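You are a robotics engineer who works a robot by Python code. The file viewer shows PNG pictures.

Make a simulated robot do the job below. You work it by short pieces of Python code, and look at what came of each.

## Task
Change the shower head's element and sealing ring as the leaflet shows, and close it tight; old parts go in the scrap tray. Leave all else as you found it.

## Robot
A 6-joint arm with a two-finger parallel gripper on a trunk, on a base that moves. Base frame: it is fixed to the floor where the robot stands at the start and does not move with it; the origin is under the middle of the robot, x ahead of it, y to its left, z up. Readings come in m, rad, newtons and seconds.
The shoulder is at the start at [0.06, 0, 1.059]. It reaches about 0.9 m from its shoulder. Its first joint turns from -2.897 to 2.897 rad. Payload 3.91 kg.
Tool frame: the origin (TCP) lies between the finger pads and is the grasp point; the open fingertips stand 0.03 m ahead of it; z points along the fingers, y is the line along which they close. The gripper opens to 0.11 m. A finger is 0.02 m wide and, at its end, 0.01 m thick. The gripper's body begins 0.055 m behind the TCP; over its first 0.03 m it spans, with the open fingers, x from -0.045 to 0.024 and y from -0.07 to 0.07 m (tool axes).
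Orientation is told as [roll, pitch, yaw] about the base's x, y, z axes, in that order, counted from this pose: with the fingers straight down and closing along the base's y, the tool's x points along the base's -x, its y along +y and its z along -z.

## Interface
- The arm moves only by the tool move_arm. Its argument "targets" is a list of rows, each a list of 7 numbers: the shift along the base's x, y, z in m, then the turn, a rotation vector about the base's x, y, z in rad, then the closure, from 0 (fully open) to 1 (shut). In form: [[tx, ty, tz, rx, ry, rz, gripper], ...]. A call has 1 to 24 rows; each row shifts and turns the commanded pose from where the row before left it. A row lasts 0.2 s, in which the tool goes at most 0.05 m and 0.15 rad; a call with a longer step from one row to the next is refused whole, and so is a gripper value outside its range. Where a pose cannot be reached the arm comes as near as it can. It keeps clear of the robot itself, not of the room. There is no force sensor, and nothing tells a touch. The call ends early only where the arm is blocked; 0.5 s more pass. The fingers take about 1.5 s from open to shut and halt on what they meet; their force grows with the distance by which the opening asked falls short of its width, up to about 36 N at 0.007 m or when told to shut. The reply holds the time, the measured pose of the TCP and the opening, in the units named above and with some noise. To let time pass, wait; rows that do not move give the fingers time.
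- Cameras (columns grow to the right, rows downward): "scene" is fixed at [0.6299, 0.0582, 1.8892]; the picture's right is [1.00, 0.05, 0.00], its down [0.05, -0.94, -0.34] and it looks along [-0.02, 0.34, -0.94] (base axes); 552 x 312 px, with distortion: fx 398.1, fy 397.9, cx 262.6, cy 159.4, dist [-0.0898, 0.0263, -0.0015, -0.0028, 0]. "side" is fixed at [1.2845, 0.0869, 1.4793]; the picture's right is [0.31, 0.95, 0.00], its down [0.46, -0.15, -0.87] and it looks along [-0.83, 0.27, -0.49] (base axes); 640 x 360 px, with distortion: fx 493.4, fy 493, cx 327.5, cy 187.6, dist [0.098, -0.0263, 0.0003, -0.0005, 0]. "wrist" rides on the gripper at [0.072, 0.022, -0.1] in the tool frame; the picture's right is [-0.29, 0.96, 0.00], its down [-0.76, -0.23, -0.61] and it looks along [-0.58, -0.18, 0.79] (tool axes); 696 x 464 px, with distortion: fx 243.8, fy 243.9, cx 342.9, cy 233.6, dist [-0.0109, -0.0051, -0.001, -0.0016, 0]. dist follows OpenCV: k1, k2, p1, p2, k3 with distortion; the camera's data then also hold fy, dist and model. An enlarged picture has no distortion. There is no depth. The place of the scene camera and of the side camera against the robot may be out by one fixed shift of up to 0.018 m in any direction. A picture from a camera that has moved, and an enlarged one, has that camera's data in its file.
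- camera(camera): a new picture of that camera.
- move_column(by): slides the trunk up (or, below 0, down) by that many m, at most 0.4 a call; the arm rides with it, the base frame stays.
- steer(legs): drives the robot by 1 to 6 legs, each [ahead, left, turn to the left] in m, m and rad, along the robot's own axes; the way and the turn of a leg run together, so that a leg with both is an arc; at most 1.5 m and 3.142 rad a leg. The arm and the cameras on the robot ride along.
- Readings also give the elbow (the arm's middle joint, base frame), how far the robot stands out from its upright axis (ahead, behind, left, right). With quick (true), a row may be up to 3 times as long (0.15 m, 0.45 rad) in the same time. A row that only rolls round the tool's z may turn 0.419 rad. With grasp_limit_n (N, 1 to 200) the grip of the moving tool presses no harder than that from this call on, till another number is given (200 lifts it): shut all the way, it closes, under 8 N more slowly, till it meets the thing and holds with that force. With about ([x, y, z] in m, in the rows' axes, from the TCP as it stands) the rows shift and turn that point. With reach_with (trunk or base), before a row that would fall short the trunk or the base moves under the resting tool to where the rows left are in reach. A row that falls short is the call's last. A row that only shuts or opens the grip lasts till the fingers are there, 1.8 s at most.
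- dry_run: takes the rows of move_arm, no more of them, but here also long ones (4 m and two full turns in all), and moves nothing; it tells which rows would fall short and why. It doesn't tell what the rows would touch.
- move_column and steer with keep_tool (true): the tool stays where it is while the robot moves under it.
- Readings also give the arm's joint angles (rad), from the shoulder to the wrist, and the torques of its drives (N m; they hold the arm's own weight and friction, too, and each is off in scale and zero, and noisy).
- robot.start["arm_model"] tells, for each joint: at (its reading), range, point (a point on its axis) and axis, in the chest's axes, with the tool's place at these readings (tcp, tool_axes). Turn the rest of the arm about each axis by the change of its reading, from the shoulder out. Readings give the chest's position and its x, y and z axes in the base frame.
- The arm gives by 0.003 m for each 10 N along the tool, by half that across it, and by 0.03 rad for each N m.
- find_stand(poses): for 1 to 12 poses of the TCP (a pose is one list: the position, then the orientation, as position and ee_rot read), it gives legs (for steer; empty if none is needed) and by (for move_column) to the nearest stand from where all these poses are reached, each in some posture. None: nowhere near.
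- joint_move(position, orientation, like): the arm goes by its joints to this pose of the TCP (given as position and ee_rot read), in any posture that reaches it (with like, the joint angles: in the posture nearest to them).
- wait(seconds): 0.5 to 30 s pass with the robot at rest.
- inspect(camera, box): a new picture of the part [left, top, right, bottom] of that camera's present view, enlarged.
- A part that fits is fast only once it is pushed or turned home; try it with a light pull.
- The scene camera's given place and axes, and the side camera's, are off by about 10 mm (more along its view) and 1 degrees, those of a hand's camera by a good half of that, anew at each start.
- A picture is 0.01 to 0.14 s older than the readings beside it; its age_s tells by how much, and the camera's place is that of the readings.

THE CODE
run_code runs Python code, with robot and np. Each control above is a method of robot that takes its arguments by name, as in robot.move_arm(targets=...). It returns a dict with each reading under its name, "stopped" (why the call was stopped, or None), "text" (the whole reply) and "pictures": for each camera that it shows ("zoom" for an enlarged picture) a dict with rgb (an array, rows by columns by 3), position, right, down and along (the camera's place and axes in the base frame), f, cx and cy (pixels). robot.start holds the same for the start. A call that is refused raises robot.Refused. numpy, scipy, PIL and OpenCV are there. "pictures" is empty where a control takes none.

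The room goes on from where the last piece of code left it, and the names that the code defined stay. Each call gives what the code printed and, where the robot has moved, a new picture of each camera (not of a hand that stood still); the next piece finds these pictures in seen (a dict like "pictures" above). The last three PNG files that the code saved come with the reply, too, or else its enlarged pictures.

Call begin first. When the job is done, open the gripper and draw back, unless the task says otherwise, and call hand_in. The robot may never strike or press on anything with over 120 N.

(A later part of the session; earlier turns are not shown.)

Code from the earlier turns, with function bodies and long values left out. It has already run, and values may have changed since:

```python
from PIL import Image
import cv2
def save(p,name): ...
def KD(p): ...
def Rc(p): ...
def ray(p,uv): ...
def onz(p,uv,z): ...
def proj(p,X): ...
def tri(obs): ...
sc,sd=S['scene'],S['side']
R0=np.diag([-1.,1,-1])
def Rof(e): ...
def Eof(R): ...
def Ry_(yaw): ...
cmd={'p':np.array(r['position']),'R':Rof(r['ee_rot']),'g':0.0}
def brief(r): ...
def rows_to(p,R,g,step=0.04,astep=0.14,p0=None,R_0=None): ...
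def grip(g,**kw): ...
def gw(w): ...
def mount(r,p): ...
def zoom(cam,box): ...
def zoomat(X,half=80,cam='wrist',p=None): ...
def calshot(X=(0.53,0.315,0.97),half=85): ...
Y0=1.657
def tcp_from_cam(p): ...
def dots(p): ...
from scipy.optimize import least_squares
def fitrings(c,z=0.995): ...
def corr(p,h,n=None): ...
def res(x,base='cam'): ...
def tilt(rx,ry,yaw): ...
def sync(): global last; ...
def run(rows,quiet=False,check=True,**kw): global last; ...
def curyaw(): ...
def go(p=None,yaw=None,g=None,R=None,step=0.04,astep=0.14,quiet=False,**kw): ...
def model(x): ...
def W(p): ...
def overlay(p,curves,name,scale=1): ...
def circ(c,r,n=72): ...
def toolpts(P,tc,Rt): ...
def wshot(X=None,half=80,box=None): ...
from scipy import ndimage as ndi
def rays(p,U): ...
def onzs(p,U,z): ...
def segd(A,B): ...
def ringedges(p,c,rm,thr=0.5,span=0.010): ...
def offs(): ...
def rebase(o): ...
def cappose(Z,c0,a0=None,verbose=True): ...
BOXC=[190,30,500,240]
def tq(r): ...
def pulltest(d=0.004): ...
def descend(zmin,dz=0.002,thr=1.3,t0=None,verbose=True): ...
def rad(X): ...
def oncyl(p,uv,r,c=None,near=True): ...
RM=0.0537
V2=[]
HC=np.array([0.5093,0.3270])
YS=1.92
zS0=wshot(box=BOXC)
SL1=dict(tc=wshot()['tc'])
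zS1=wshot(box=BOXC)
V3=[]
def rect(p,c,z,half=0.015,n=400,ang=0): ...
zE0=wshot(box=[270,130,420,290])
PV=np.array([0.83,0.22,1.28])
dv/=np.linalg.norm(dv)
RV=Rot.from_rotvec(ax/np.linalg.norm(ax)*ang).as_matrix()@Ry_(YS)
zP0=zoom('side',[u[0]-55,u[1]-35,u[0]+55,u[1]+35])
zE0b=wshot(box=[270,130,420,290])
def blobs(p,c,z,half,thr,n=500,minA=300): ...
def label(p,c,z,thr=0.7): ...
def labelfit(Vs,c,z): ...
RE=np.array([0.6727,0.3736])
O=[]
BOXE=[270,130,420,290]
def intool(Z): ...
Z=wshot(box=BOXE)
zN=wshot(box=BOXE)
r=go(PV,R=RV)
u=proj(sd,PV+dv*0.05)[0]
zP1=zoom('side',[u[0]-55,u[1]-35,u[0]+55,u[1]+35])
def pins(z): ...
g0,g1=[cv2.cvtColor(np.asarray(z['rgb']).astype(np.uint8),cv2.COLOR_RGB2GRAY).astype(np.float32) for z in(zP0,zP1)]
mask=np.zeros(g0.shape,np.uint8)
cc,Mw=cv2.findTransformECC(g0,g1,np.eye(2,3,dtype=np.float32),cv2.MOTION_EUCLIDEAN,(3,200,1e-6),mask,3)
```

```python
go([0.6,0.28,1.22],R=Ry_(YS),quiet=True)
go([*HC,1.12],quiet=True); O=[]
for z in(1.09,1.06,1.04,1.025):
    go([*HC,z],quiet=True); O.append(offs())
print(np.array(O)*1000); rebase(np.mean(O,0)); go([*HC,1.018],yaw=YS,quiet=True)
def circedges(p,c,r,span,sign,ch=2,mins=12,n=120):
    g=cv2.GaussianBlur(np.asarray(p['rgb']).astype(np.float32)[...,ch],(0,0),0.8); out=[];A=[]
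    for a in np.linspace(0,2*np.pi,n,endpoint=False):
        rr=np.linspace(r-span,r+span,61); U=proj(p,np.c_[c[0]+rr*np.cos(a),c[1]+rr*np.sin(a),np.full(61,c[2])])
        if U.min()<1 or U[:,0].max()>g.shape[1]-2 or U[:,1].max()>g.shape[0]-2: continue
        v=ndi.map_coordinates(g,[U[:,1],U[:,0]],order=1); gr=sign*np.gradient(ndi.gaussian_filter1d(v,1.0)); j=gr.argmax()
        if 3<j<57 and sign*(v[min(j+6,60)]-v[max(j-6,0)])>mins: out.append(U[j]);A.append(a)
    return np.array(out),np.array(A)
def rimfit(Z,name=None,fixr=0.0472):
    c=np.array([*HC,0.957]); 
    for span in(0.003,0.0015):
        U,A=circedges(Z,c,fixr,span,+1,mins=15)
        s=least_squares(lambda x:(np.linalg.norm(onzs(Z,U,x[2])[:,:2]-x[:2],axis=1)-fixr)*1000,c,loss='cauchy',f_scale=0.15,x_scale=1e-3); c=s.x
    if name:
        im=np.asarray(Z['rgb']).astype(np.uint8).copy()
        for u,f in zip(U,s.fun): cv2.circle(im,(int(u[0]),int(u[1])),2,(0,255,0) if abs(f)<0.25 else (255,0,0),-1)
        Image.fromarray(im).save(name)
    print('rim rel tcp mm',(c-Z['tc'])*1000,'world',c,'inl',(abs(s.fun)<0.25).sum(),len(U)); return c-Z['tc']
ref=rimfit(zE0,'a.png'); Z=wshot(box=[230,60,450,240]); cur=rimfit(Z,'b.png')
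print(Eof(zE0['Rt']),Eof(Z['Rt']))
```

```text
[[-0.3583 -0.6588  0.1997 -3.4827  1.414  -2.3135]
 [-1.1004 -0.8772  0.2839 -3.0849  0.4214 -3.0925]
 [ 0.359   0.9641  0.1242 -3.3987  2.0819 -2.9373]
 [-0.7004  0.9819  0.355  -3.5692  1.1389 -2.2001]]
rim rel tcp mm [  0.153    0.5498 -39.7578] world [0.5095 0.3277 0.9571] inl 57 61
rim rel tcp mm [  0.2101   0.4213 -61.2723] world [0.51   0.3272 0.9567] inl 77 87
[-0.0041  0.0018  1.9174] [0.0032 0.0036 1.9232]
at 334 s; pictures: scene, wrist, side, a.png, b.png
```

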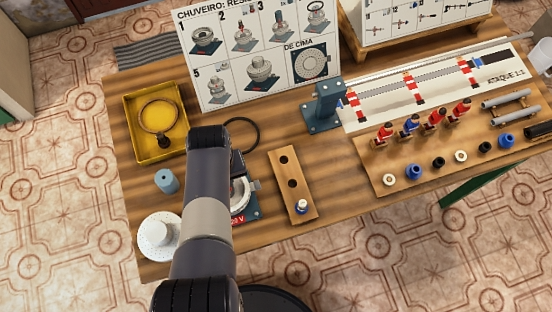

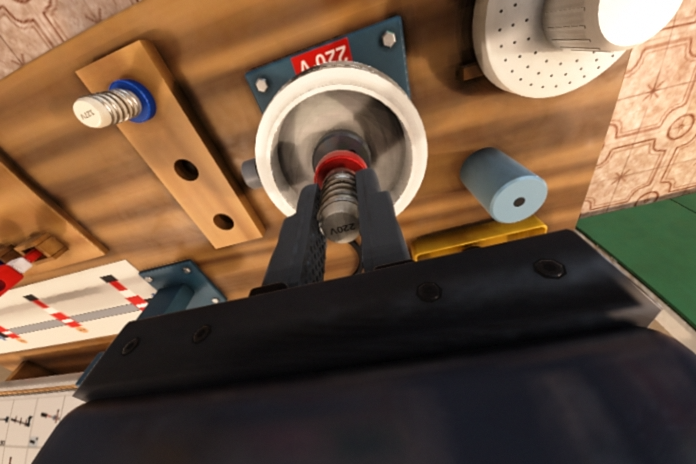

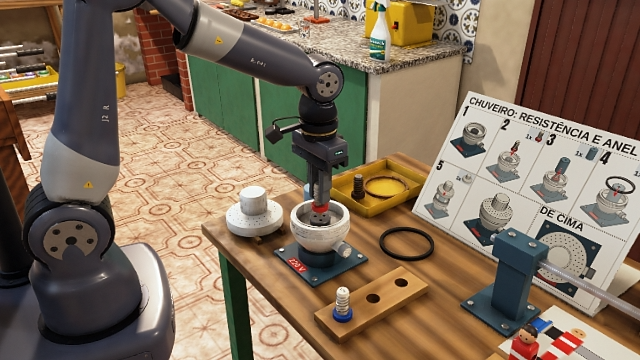

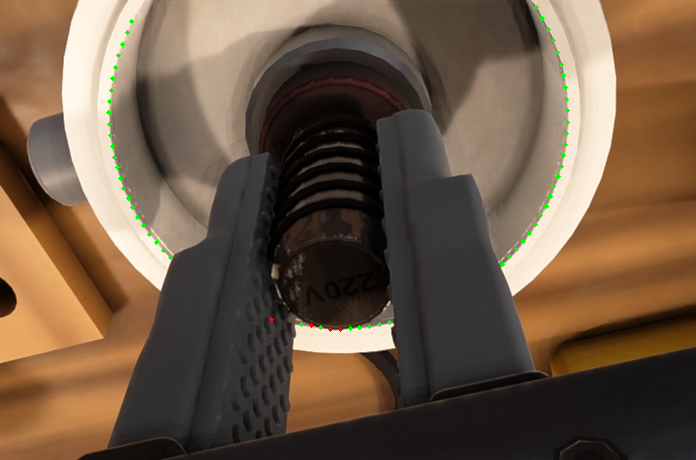

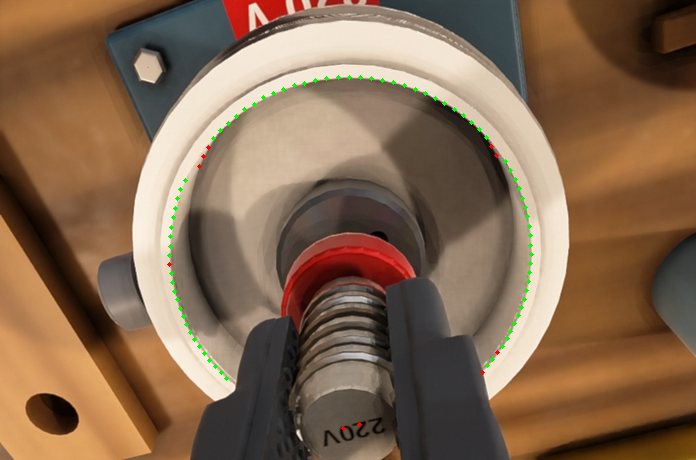

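```python
print(descend(0.9955,0.0015,1.8))
Z=wshot(box=[230,60,450,240]); cur=rimfit(Z,'b.png'); print('held',label(intool(wshot(box=BOXE)),np.zeros(2),0.005))
save(zoom('side',[295,185,345,240]),'a.png')
```

```text
z 1.0165 dev [ 0.8 -0.3  0.9] [  0.15 -13.17  -0.02  -5.85   0.09  -0.04  -0.09]
z 1.0150 dev [ 0.3 -1.1 -0.3] [ -0.2  -12.47  -0.01  -5.85   0.04   0.01  -0.06]
z 1.0135 dev [0.4 0.  0.3] [ -0.16 -12.72  -0.05  -5.72   0.01  -0.01  -0.03]
z 1.0120 dev [-0.4 -0.7 -0.5] [ -0.24 -12.55  -0.05  -5.83   0.05   0.01  -0.07]
z 1.0105 dev [ 0.3 -0.6  0.2] [  0.09 -13.17   0.02  -5.86   0.01  -0.03  -0.08]
z 1.0090 dev [-0.5 -0.2  0.3] [ -0.29 -12.72  -0.03  -5.7    0.04  -0.01  -0.06]
z 1.0075 dev [-0.3 -0.4 -0.1] [ -0.17 -12.54  -0.03  -5.8    0.02   0.02  -0.03]
z 1.0060 dev [ 0.1 -1.2 -0.1] [ -0.5  -12.87  -0.02  -5.91  -0.05   0.03  -0.04]
z 1.0045 dev [-0.1 -1.   0.9] [ -0.86 -12.56  -0.03  -6.51   0.05  -0.19   0.  ]
z 1.0030 dev [-0.4 -1.7  0.2] [ -0.79 -12.52  -0.01  -6.49   0.04  -0.27   0.  ]
z 1.0015 dev [ 0.  -0.3 -0.6] [ -0.95 -12.52  -0.05  -6.3    0.1   -0.37   0.  ]
z 1.0000 dev [ 0.1 -1.1  0.4] [ -0.92 -12.46  -0.01  -6.28   0.27  -0.41   0.  ]
z 0.9985 dev [ 0.4 -0.2  0. ] [ -1.   -13.38  -0.01  -5.88   0.04  -0.23   0.  ]
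z 0.9970 dev [-0.4 -0.2  1.6] [ -1.04 -11.71  -0.03  -5.65   0.42  -0.38   0.02]
z 0.9955 dev [-0.1 -0.4  3.1] [-0.89 -9.75 -0.04 -4.88  0.32 -0.47 -0.07]
True
rim rel tcp mm [  0.0456   0.9021 -41.1781] world [0.5087 0.3281 0.957 ] inl 77 83
held (array([0.0008, 0.0002, 0.005 ]), np.float64(-1.5506802752906423))
at 342 s; pictures: scene, wrist, side, b.png, a.png
```

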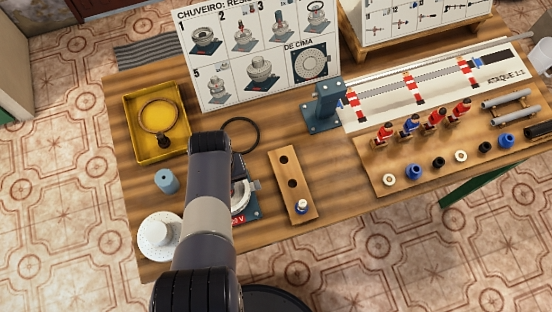

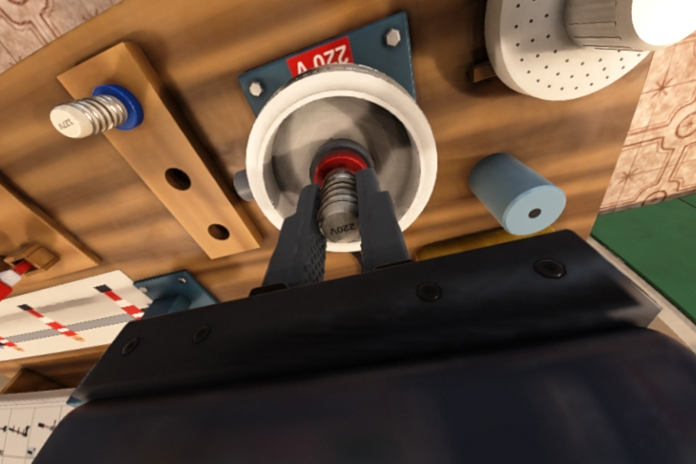

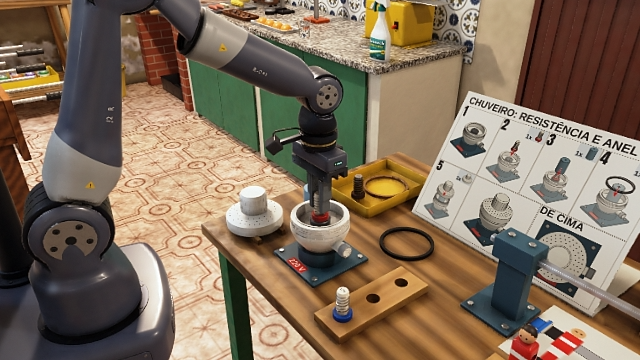

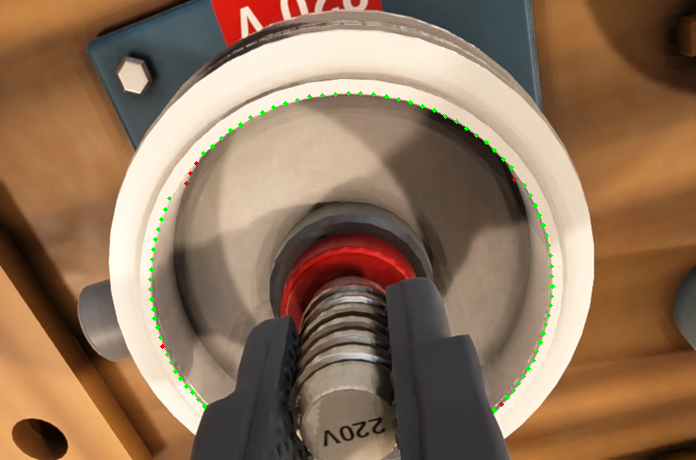

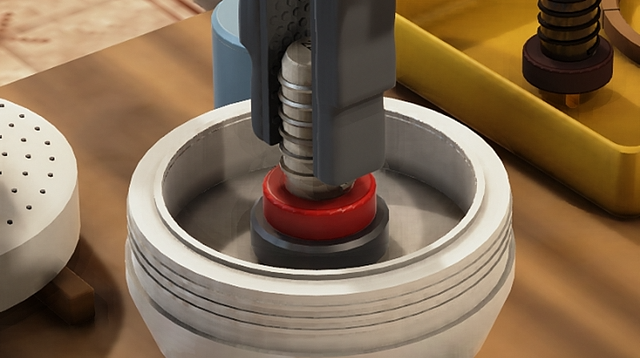

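```python
for i in range(3):
    r=go(cmd['p']-[0,0,0.0012],quiet=True); print(cmd['p'][2],tq(r),r['position']); rimfit(wshot(box=[230,60,450,240]))
print('held',label(intool(wshot(box=BOXE)),np.zeros(2),0.005))
save(zoom('side',[295,185,345,240]),'a.png')
```

```text
0.9943000000000001 [-0.83 -8.84  0.   -4.41  0.36 -0.52 -0.07] [0.5092, 0.3266, 0.9986]
rim rel tcp mm [  0.0462   0.9048 -41.1822] world [0.5087 0.3282 0.9569] inl 77 83
0.9931000000000001 [-0.81 -7.86  0.02 -3.9   0.33 -0.58 -0.06] [0.5092, 0.3266, 0.9986]
rim rel tcp mm [  0.0439   0.9109 -41.1766] world [0.5087 0.3282 0.9569] inl 77 83
0.9919000000000001 [-0.81 -6.89 -0.06 -3.35  0.36 -0.6  -0.08] [0.5092, 0.3266, 0.9986]
rim rel tcp mm [  0.046    0.9156 -41.1724] world [0.5087 0.3281 0.9569] inl 77 83
held (array([0.0008, 0.0002, 0.005 ]), np.float64(-1.5515150086703031))
at 343 s; pictures: scene, wrist, side, a.png
```

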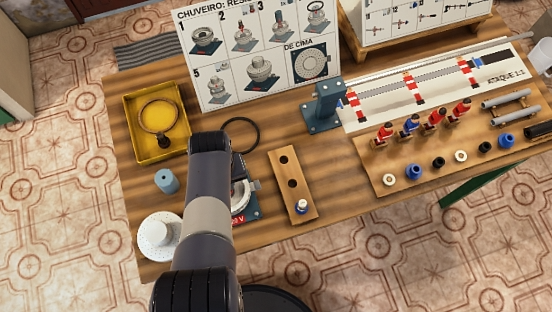

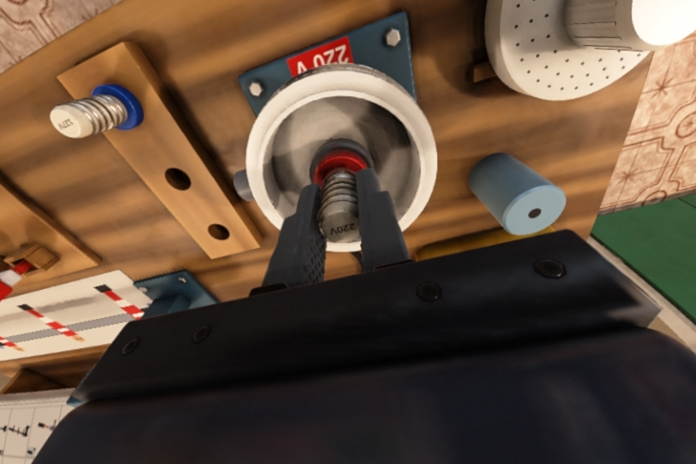

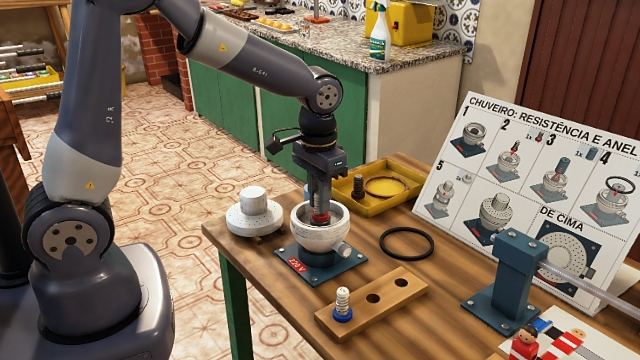

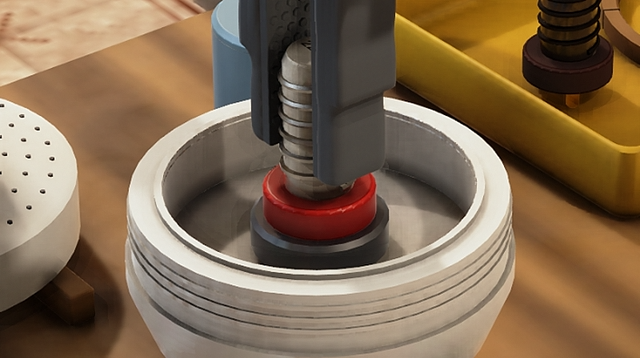

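```python
go([*HC,0.9975],step=0.002,quiet=True)
run([[0,0,0,0,0,0,gw(w_)] for w_ in(0.016,0.02,0.024,0.03,0.04,0.05)],quiet=True)
go([*HC,1.06],step=0.012,quiet=True); grip(gw(0.075),quiet=True)
V6=[];O=[]
for dy,z in((0.263,1.06),(1.5,1.055),(2.6,1.06),(0.5,1.065),(-1.2,1.055)):
    go([*HC,z],yaw=Y0+dy,quiet=True); O.append(offs()); V6.append(wshot([*HC,0.975],55))
print(np.array(O)*1000); rebase(np.mean(O,0))
save(zoom('side',[295,180,345,240]),'c.png')
for nm,Vs in(('old',V3),('new',V6)):
    Ws=[]
    for v in Vs:
        c=rimfit(v)+v['tc']; q=dict(v); q['position']=v['position']-(c-np.array([*HC,0.957])); Ws.append(q)
    print(nm); labelfit(Ws,HC,1.002)
Image.fromarray(np.hstack([V3[0]['rgb'],V6[0]['rgb']]).astype(np.uint8)).save('a.png')
```

```text
[[-0.941  -1.2561 -0.1749  2.6125 -5.7223  6.1934]
 [ 0.0528 -0.2593 -0.6282  0.4787  1.4229  3.1924]
 [ 0.9341  0.0543 -0.4899  2.9144  0.4768  0.3009]
 [-0.8033  0.6425 -0.9026  4.3409 -2.8627  1.0622]
 [ 0.995  -0.9234 -0.8918  6.8264  1.6782  3.8065]]
rim rel tcp mm [  -0.9716    1.9839 -101.3643] world [0.5085 0.327  0.9558] inl 83 88
rim rel tcp mm [ -1.9146   1.6536 -97.0841] world [0.5099 0.3272 0.9563] inl 81 86
rim rel tcp mm [  -1.8054    0.3143 -102.3838] world [0.5081 0.3273 0.9564] inl 82 88
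rim rel tcp mm [  -1.0616    2.0814 -106.6752] world [0.5097 0.3279 0.9567] inl 85 92
rim rel tcp mm [ -1.2632   1.023  -95.8608] world [0.509  0.3264 0.9559] inl 84 86
old
[0.5086 0.3271 1.0027] [0.1362 0.0744 0.2281 0.1202 0.2633] [np.float64(0.379), np.float64(0.373), np.float64(0.372), np.float64(0.366), np.float64(0.372)]
rim rel tcp mm [   0.2808    1.8007 -103.5721] world [0.5086 0.3275 0.9563] inl 82 89
rim rel tcp mm [  0.1043   1.1008 -97.9493] world [0.5095 0.3278 0.9564] inl 81 86
rim rel tcp mm [  -0.5379   -0.0405 -102.9119] world [0.5097 0.327  0.9566] inl 82 88
rim rel tcp mm [   0.0222    0.3312 -107.6167] world [0.5085 0.328  0.9565] inl 82 89
rim rel tcp mm [ -0.2963  -0.0794 -97.5795] world [0.51   0.326  0.9565] inl 80 88
new
[0.5088 0.327  1.003 ] [0.0357 0.0489 0.0582 0.0593 0.0898] [np.float64(0.365), np.float64(0.371), np.float64(0.37), np.float64(0.375), np.float64(0.37)]
at 359 s; pictures: scene, wrist, side, c.png, a.png
```

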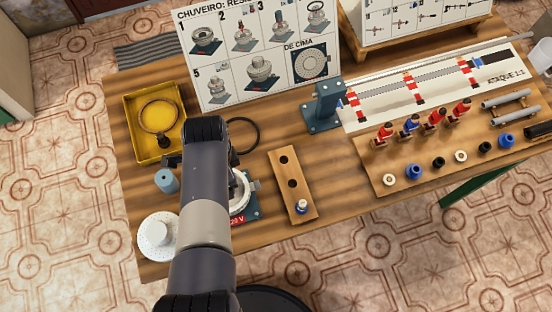

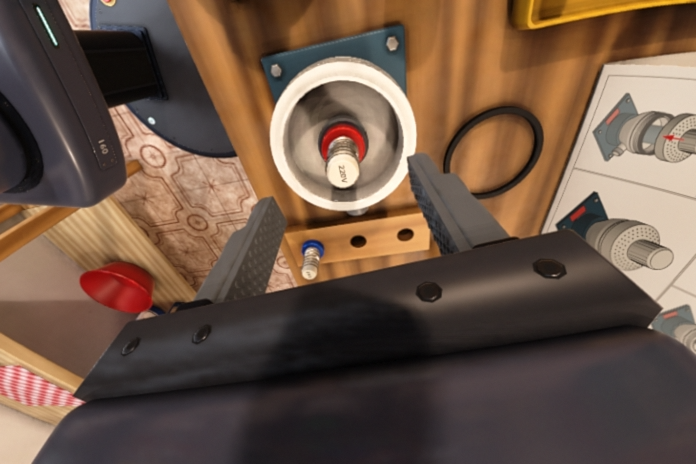

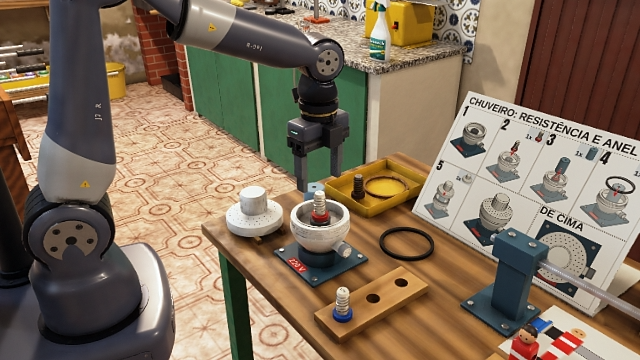

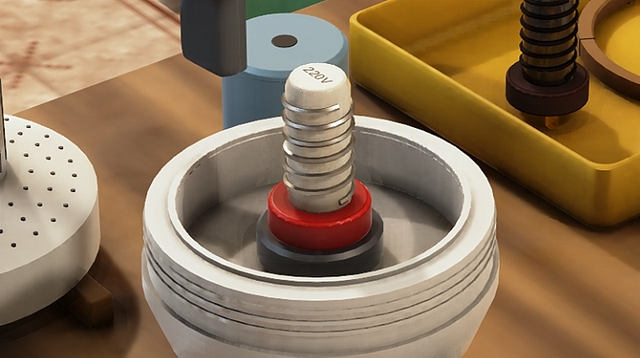

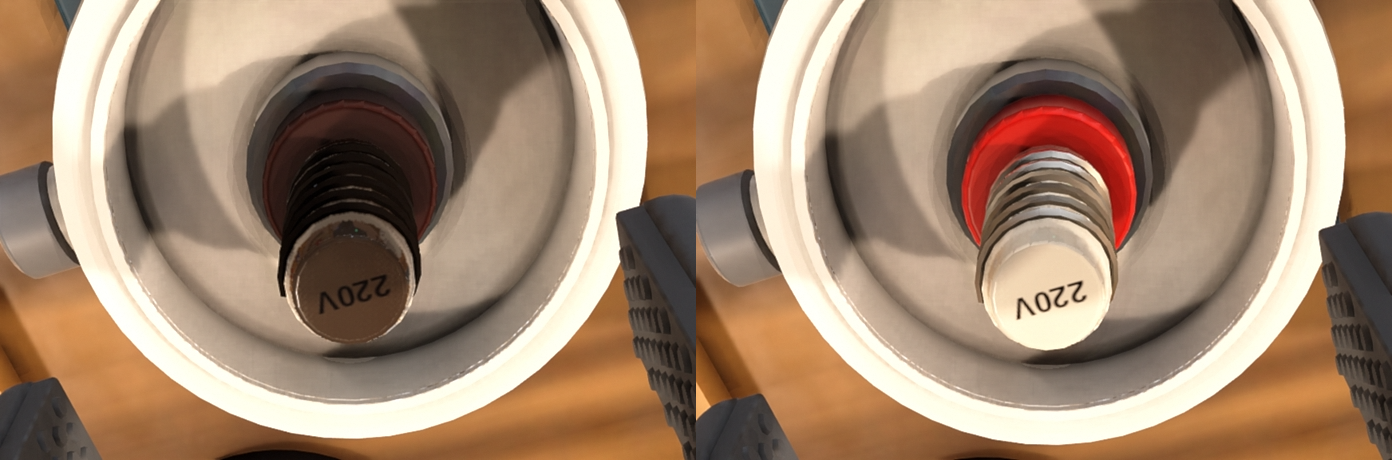

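```python
def holec(Z,z=0.012):
    q=intool(Z); n=400;half=0.012; im=rect(q,np.zeros(2),z,half,n); g=cv2.GaussianBlur(im,(0,0),1.5).astype(float); m=(g[...,2]-g[...,0]<0.25*np.median(g[...,2]-g[...,0])).astype(np.uint8)
    k,lab,st,ce=cv2.connectedComponentsWithStats(m); i=1+np.argmin([np.linalg.norm(ce[j]-200)+(1e3 if st[j,4]<3000 else 0) for j in range(1,k)])
    return np.array([(ce[i,0]-199.5),-(ce[i,1]-199.5),np.sqrt(st[i,4]/np.pi)])*2*half/n*1000
print(holec(zS0),holec(zS1)); print(rimfit(zS0))
SP2=SL1['tc'][:2]; O=[]
go([0.42,0.35,1.07],yaw=YS,quiet=True)
go([*SP2,1.03],quiet=True);O.append(offs())
go([*SP2,0.97],quiet=True);O.append(offs()); print(np.array(O)*1000)
r=go([*SP2,0.9125],step=0.012); Z=wshot(box=BOXC); print(holec(Z),Z['tc']); save(Z,'a.png')
```

```text
[ 5.6771 -1.2088  9.5116] [ 5.9334 -1.2611  9.3632]
rim rel tcp mm [ -0.5013   0.8734 -41.2005] world [0.5095 0.3274 0.9573] inl 62 65
[-0.0005  0.0009 -0.0412]
[[ 1.608   0.7539 -1.1232 -0.1701  0.9393 -0.6514]
 [ 0.6049  0.5869 -0.9146 -0.6981  3.3672 -0.6564]]
t 365.8 p [0.3481 0.361  0.9109] e [0.    0.001 1.921] w 0.0748 q [-0.367  0.785  0.     1.412  0.     0.946  0.099] stop None
[ 6.1468 -1.3071  9.2254] [0.349  0.3613 0.9106]
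at 366 s; pictures: scene, wrist, side, a.png
```

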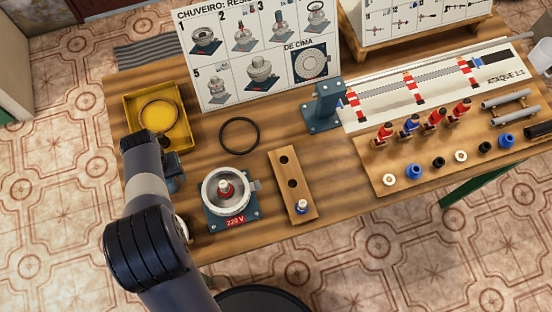

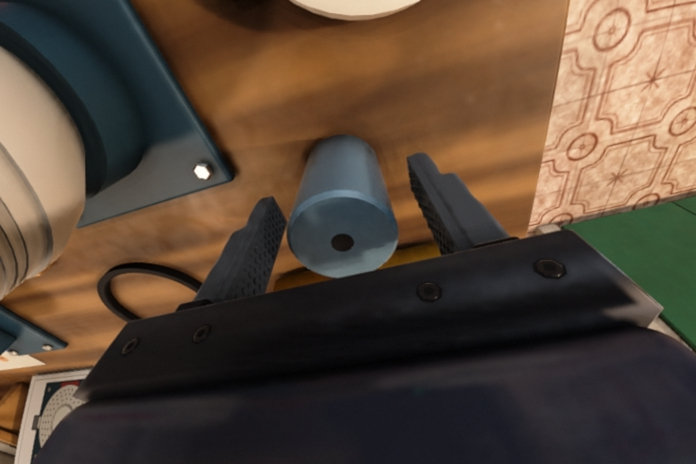

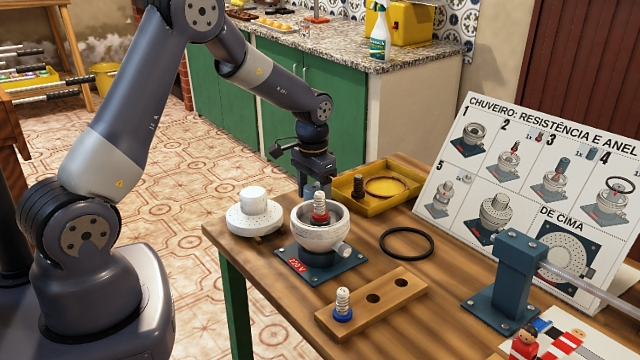

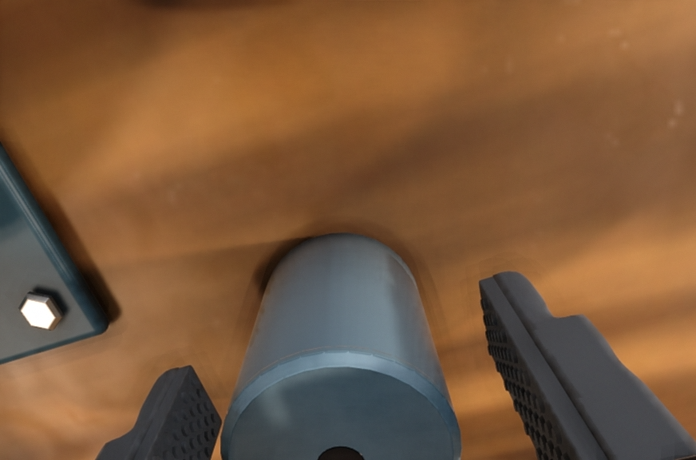

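```python
rebase(np.array([0.0005,0.0003,-0.0013,0,0,0]))
go([*SP2,0.9125],quiet=True)
r=grip(1.0); print(tq(r))
go(cmd['p']+[0,0,0.02],step=0.005,quiet=True)
Z=wshot(box=BOXC)
a=np.asarray(zS0['rgb'])[200:,180:520];b=np.asarray(Z['rgb'])[200:,180:520]
ea=cv2.Canny(a.astype(np.uint8),30,70); o=b.astype(np.uint8).copy(); o[ea>0]=(255,0,0)
Image.fromarray(cv2.resize(np.hstack([a.astype(np.uint8),o]),None,fx=2,fy=2)).save('a.png')
go([*SP2,1.10],step=0.025,quiet=True)
O=[]
go([*HC,1.10],step=0.03,quiet=True);O.append(offs())
go([*HC,1.085],quiet=True);O.append(offs())
go([*HC,1.075],quiet=True);O.append(offs()); print(np.array(O)*1000); rebase(np.mean(O,0))
go([*HC,1.07],yaw=YS,quiet=True); rimfit(wshot(box=[230,40,450,220]),'b.png'); save(zoom('side',[280,150,360,240]),'c.png')
```

```text
t 367.4 p [0.35   0.3595 0.9132] e [-0.006 -0.002  1.92 ] w 0.0481 q [-0.368  0.78   0.     1.412 -0.005  0.946  0.106] stop None
[ -0.28 -17.73   0.03  -5.18   0.02   0.07  -0.04]
[[-1.1688 -0.6714 -0.2298 -1.8275 -2.5254 -2.0539]
 [-0.3834 -0.5243 -1.1751 -1.2978 -4.089  -1.3988]
 [-0.6687  0.2617 -0.3777 -3.2751 -3.8083 -2.1399]]
rim rel tcp mm [  -0.0527    0.5451 -113.2483] world [0.5098 0.3274 0.9565] inl 69 79
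at 375 s; pictures: scene, wrist, side, a.png, b.png, c.png
```

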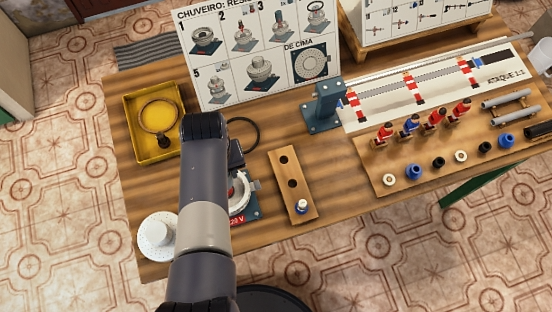

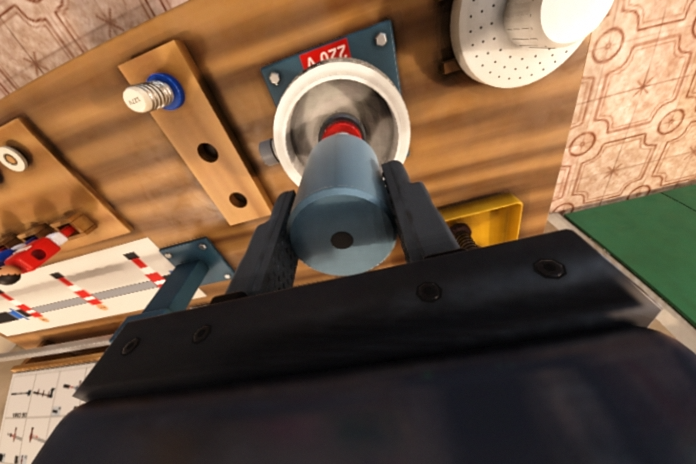

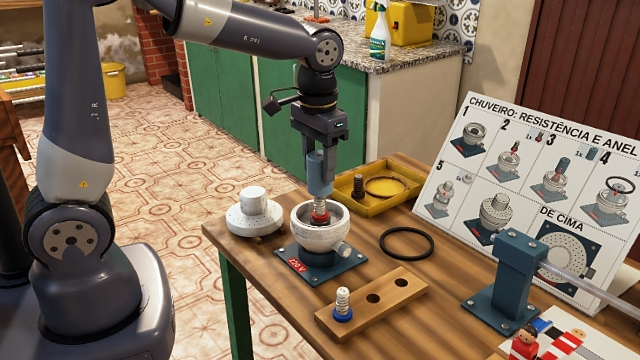

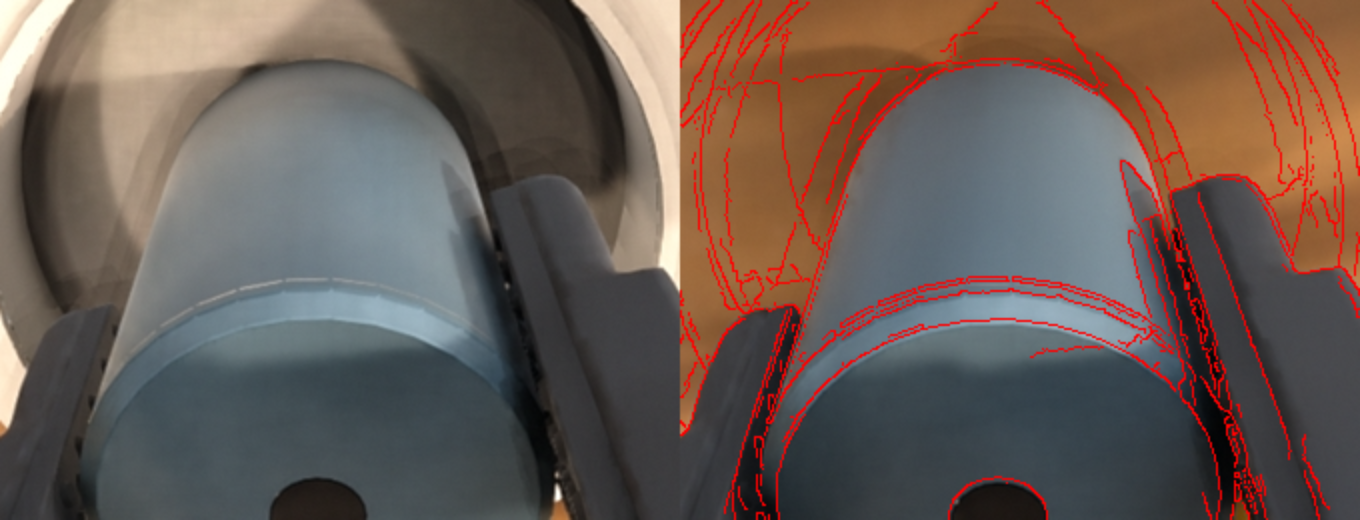

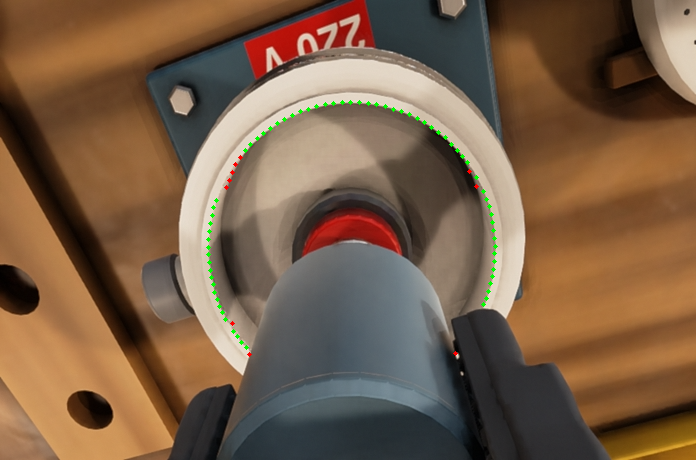

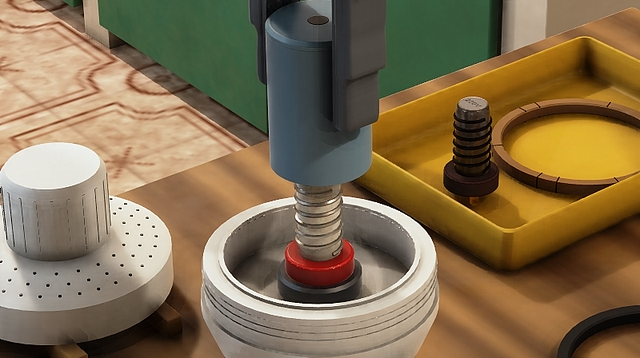

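```python
r=go([*HC,1.024],step=0.008); print(tq(r)); rimfit(wshot(box=[230,40,450,220]))
print(descend(0.994,0.002,1.8))
rimfit(wshot(box=BOXC),'b.png'); save(zoom('side',[280,165,360,250]),'c.png')
```

```text
t 376.3 p [0.509  0.3272 1.0259] e [ 0.002 -0.002  1.921] w 0.0481 q [-0.047  0.421  0.     1.6    0.003  1.117 -0.222] stop None
[  0.41 -12.78  -0.05  -5.79   0.01  -0.01  -0.09]
rim rel tcp mm [  0.1522   0.4503 -67.8329] world [0.5095 0.3283 0.9578] inl 65 71
z 1.0220 dev [ 1.2 -0.5 -0.2] [  0.13 -12.65  -0.06  -5.82   0.08  -0.01  -0.08]
z 1.0200 dev [ 0.  -1.1  1.6] [ -0.89 -12.57  -0.04  -6.09   0.09  -0.01   0.  ]
z 1.0180 dev [ 0.9 -0.3  0.7] [  0.14 -12.33  -0.03  -6.24   0.09   0.16  -0.09]
z 1.0160 dev [-0.3 -0.5  0.2] [ -0.06 -12.6    0.05  -5.85   0.01   0.09  -0.05]
z 1.0140 dev [-1.  -1.7  0.4] [  0.07 -12.86   0.03  -5.81   0.04   0.02  -0.08]
z 1.0120 dev [-0.1 -0.5  0.1] [  0.05 -12.99  -0.05  -5.81   0.04   0.01  -0.08]
z 1.0100 dev [-0.4 -1.7  0.1] [  0.04 -12.71   0.02  -5.82   0.04   0.01  -0.07]
z 1.0080 dev [-0.6 -1.2  1. ] [ -0.31 -12.72  -0.04  -5.64   0.03   0.    -0.06]
z 1.0060 dev [0.  0.  0.2] [ -0.1  -12.61   0.02  -5.91   0.     0.05  -0.05]
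z 1.0040 dev [ 0.5 -0.5 -0.1] [ -0.59 -12.51  -0.02  -6.33   0.01  -0.19  -0.02]
z 1.0020 dev [-0.7  0.5  1. ] [  0.27 -12.58  -0.02  -6.49  -0.06  -0.26  -0.1 ]
z 1.0000 dev [-1.  -1.2  0.6] [ -0.89 -12.68  -0.03  -6.23   0.11  -0.42  -0.03]
z 0.9980 dev [ 0.6 -0.7  0.1] [ -0.87 -12.41   0.03  -6.25  -0.04  -0.48   0.  ]
z 0.9960 dev [-0.8 -1.6  1.8] [ -0.19 -12.22  -0.01  -7.    -0.09  -0.87  -0.06]
z 0.9940 dev [-0.7 -1.8  3.7] [-0.8  -9.28  0.03 -5.5   0.19 -1.01  0.01]
True
rim rel tcp mm [ -0.3929   1.9224 -40.453 ] world [0.5087 0.328  0.9566] inl 60 65
at 385 s; pictures: scene, wrist, side, b.png, c.png
```

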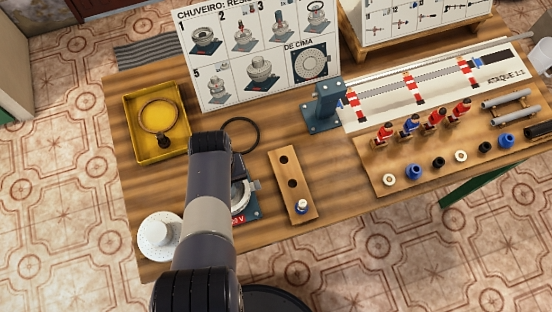

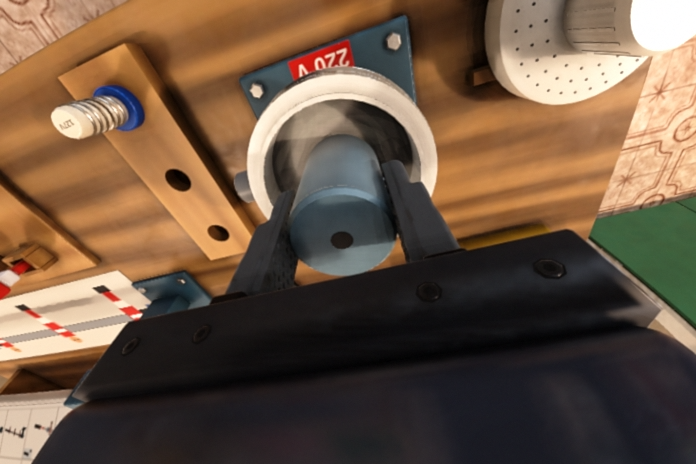

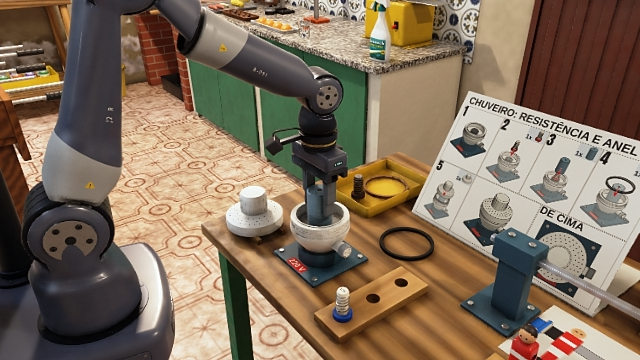

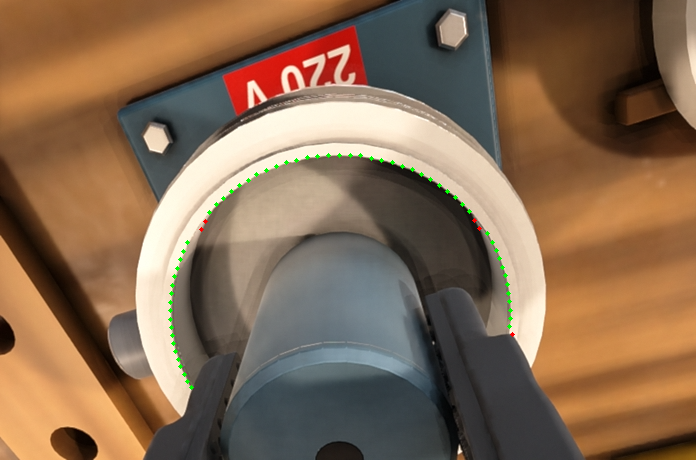

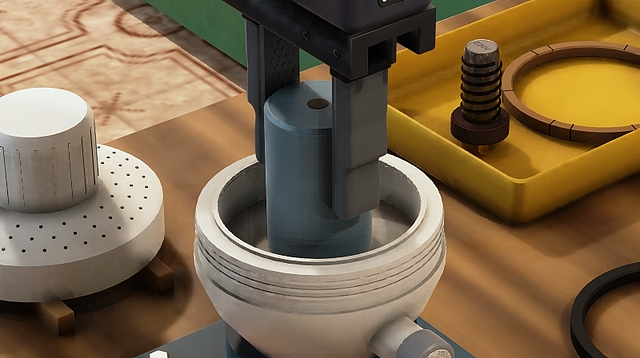

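```python
go([*HC,0.9965],step=0.002,quiet=True)
run([[0,0,0,0,0,0,gw(w_)] for w_ in(0.044,0.048,0.052,0.06,0.07,0.08)],quiet=True)
go([*HC,1.07],step=0.012,quiet=True)
V7=[];O=[]
for dy,z in((0.263,1.075),(1.6,1.07),(0,1.08),(-1.4,1.07)):
    go([*HC,z],yaw=Y0+dy,quiet=True); O.append(offs()); V7.append(wshot([*HC,0.965],85))
print(np.array(O)*1000); rebase(np.mean(O,0))
def sleevetop(Vs):
    ob=[]
    for v in Vs:
        c=rimfit(v)+v['tc']; q=dict(v); q['position']=v['position']-(c-np.array([*HC,0.957]))
        im=rect(q,HC,1.0105,0.012,400); g=cv2.GaussianBlur(im,(0,0),1.5).astype(float)[...,2]; m=(g<0.55*np.median(g)).astype(np.uint8)
        k,lab,st,ce=cv2.connectedComponentsWithStats(m); i=lab[200,200]
        ob.append((q,proj(q,[HC[0]+(ce[i,0]-199.5)*6e-5,HC[1]-(ce[i,1]-199.5)*6e-5,1.0105])[0]))
    print(tri(ob))
sleevetop(V2); sleevetop(V7)
save(zoom('side',[280,175,365,260]),'c.png')
```

```text
[[ 0.6812  0.2028  1.0541  0.5221  5.761  -2.1738]
 [ 1.2069  0.2352  0.2115 -1.8235  0.8865 -5.3733]
 [-0.1117 -0.1536  0.4638  2.8509  7.6487  1.6021]
 [-0.8016  0.11   -0.0896  1.3707  1.1719  2.959 ]]
rim rel tcp mm [   0.6815   -1.3704 -123.9539] world [0.5082 0.3275 0.9569] inl 94 103
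rim rel tcp mm [   0.6191   -0.7389 -113.4548] world [0.5101 0.3272 0.9569] inl 84 98
rim rel tcp mm [   0.2838   -1.4719 -102.9424] world [0.5095 0.328  0.9566] inl 86 96
(array([0.5093, 0.327 , 1.0098]), array([0.0001, 0.    , 0.0001]))
rim rel tcp mm [  -0.049    -0.1842 -119.1421] world [0.5099 0.327  0.9569] inl 92 101
rim rel tcp mm [  -0.6641    0.2364 -114.1251] world [0.5098 0.3275 0.9561] inl 87 95
rim rel tcp mm [  -0.0619   -0.195  -123.6562] world [0.5091 0.3267 0.9568] inl 93 104
rim rel tcp mm [   0.2438   -0.2148 -113.0162] world [0.5087 0.3269 0.9569] inl 93 99
(array([0.5093, 0.327 , 1.0097]), array([0., 0., 0., 0.]))
at 397 s; pictures: scene, wrist, side, c.png
```

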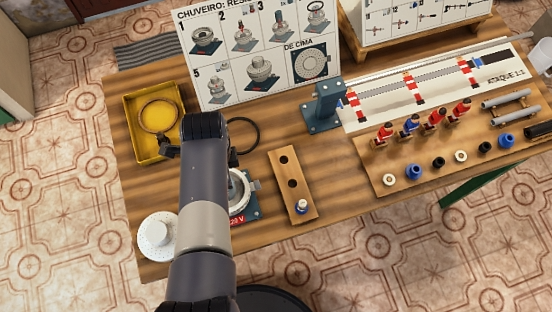

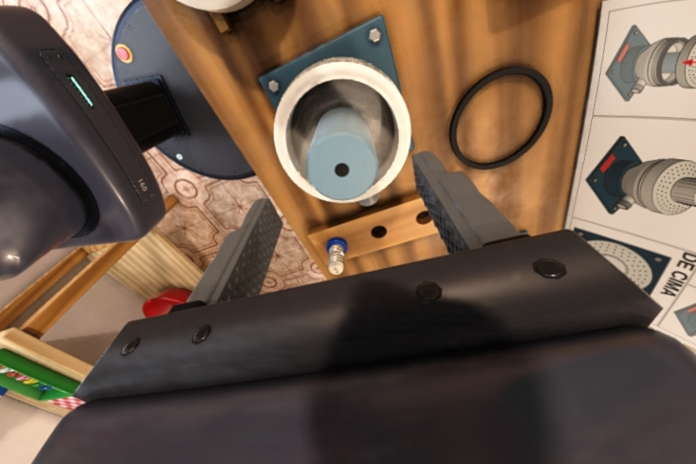

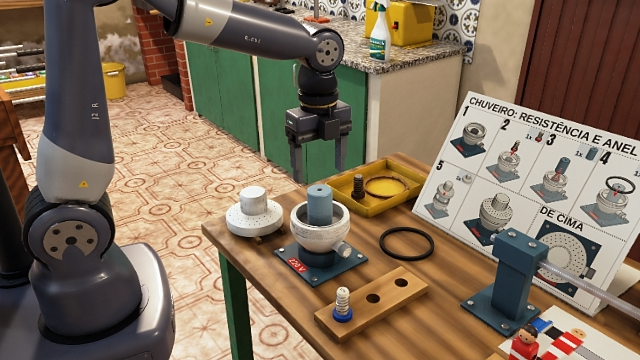

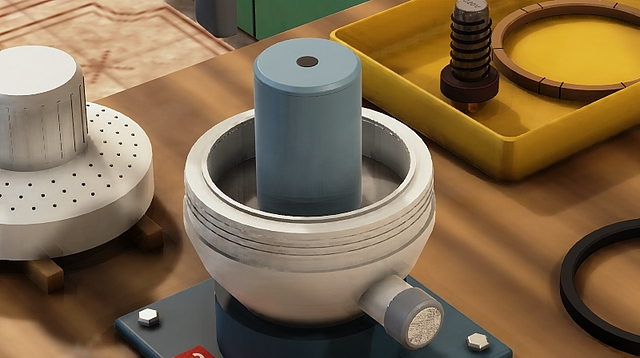

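```python
RC=np.array([0.5249,0.5129]); YR=np.pi/2; ty=np.array([-np.sin(YR),np.cos(YR)])
GP=RC-RM*ty; O=[]
go([0.56,0.42,1.08],yaw=YR,g=gw(0.022),quiet=True)
go([*GP,1.0],quiet=True);O.append(offs())
go([*GP,0.95],step=0.025,quiet=True);O.append(offs())
go([*GP,0.91],step=0.02,quiet=True);O.append(offs()); print(np.array(O)*1000)
def ringfit(Z,c,zb,zt,name=None,free_z=False):
    for it in range(2):
        i_,o_=ringedges(Z,np.array([c[0],c[1],(zb+zt)/2]),0.0535,span=0.011)
        def f(x):
            dz=x[2] if free_z else 0
            A=onzs(Z,o_,zb+dz)[:,:2]-x[:2];B=onzs(Z,o_,zt+dz)[:,:2]-x[:2]; a=segd(A,B)-0.057
            A=onzs(Z,i_,zb+dz)[:,:2]-x[:2];B=onzs(Z,i_,zt+dz)[:,:2]-x[:2]; b=np.maximum(np.linalg.norm(A,axis=1),np.linalg.norm(B,axis=1))-0.0503
            return np.r_[a,b,x[2]*1e-3]*1000
        s=least_squares(f,[c[0],c[1],0],loss='cauchy',f_scale=0.25,x_scale=1e-3); c=s.x
    print('ring',c,len(i_),np.median(abs(s.fun)))
    dz=c[2] if free_z else 0
    if name: overlay(Z,[circ([*c[:2],zt+dz],0.057),circ([*c[:2],zt+dz],0.0503),circ([*c[:2],zb+dz],0.057)],name,2)
    return c
BOXR=[300,10,590,260]
Z=wshot(box=BOXR); c=ringfit(Z,RC,0.850,0.858,'a.png',True); print(c[:2]-Z['tc'][:2])
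save(zoom('side',[340,150,470,290]),'c.png')
```

```text
[[-0.717  -0.6519 -1.8326 -0.4903  2.2328 -0.0445]
 [-1.2887  0.9792 -0.1118 -0.5825  1.3283  0.2387]
 [-0.9683  0.8848  0.1013  0.3315  1.6832 -0.7915]]
ring [0.525  0.5137 0.0009] 51 0.23075348524893152
[-0.0526 -0.0001]
at 404 s; pictures: scene, wrist, side, a.png, c.png
```

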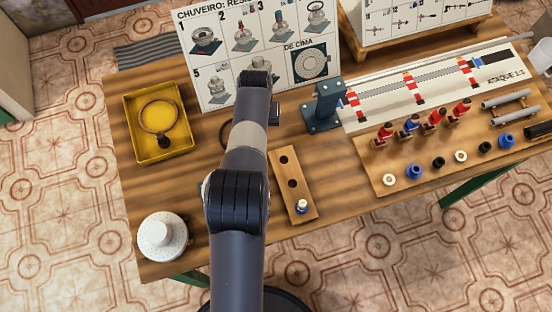

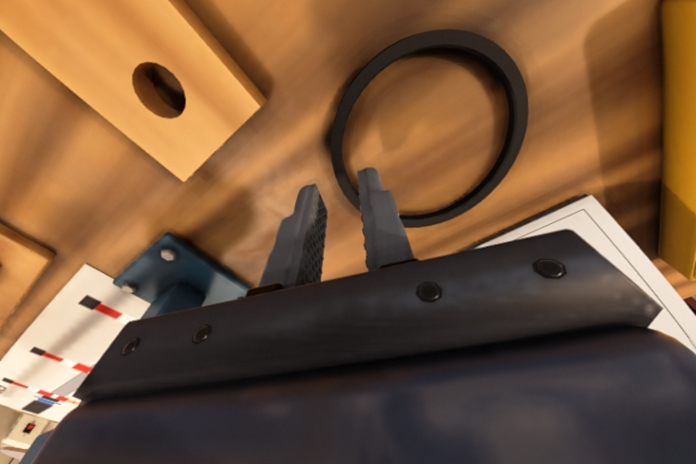

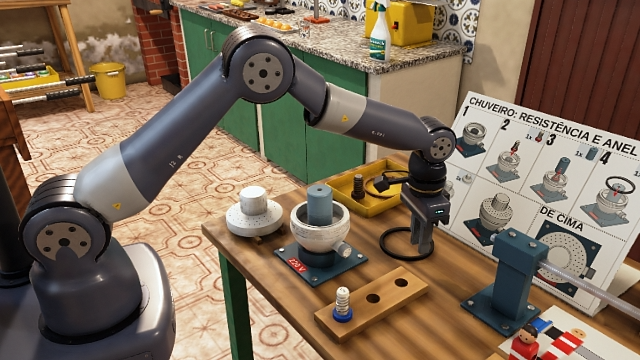

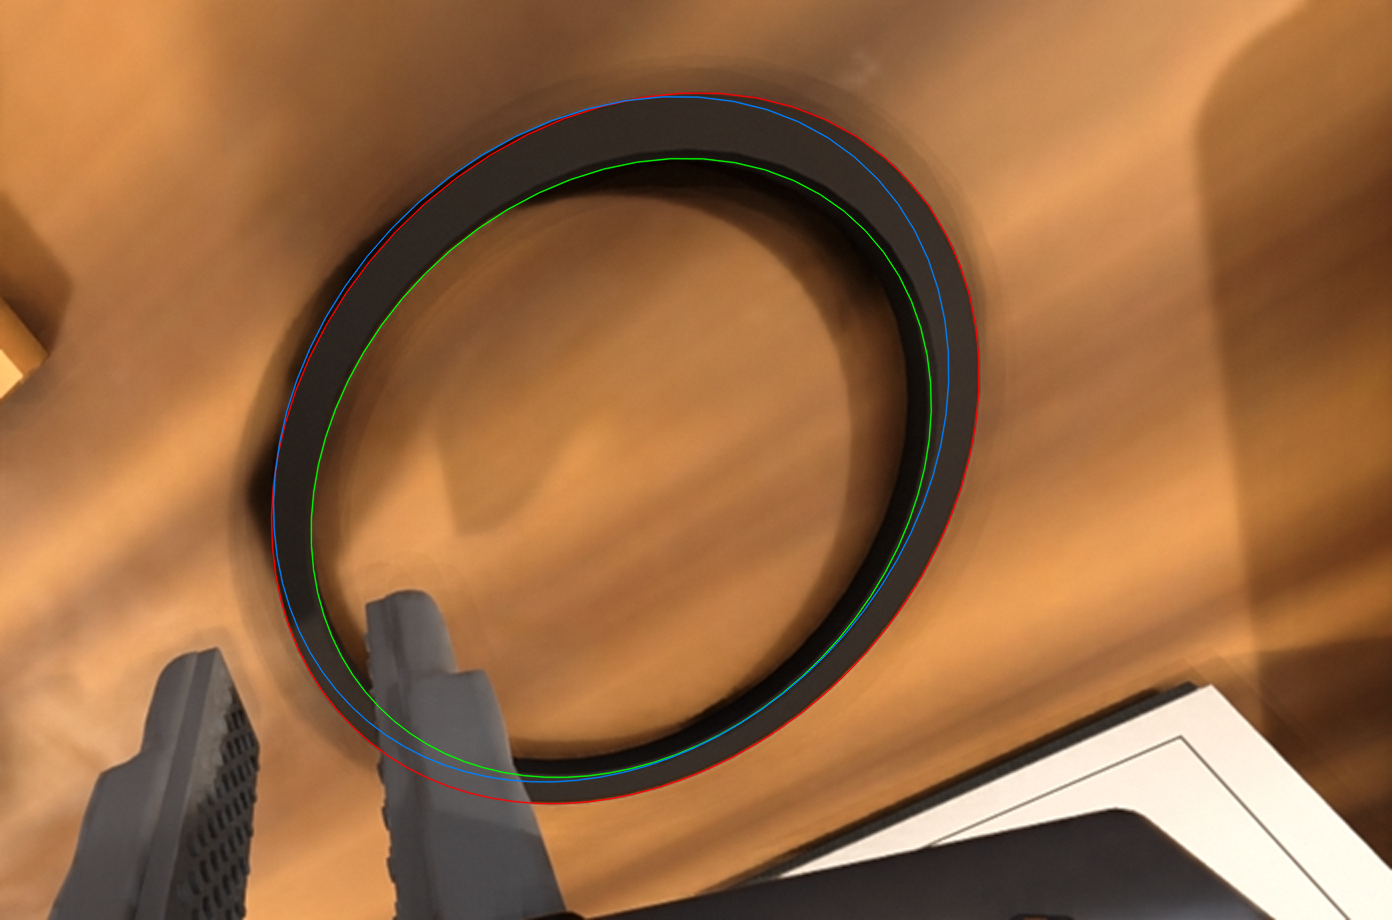

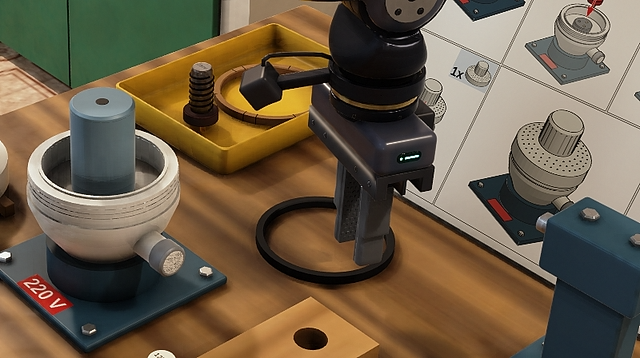

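```python
GP=GP+[0.0009,0]
r=go([*GP,0.8848],step=0.006); print(tq(r))
BOXR=[290,0,600,270]
Z=wshot(box=BOXR); c=ringfit(Z,RC,0.850,0.858,None,True); print(c[:2]-Z['tc'][:2],'tip above ring bottom',Z['tc'][2]-0.03-0.85-c[2])
save(zoom('side',[375,215,455,275]),'c.png')
```

```text
t 405.5 p [0.5788 0.5128 0.8837] e [0.    0.001 1.571] w 0.0222 q [ 0.108  1.063  0.     0.956  0.     1.124 -0.026] stop None
[ -0.29 -21.83  -0.04  -6.08   0.01   0.1   -0.04]
ring [0.5252 0.5141 0.0004] 47 0.19443287146777427
[-0.0529  0.0004] tip above ring bottom 0.0035579267195983053
at 406 s; pictures: scene, wrist, side, c.png
```

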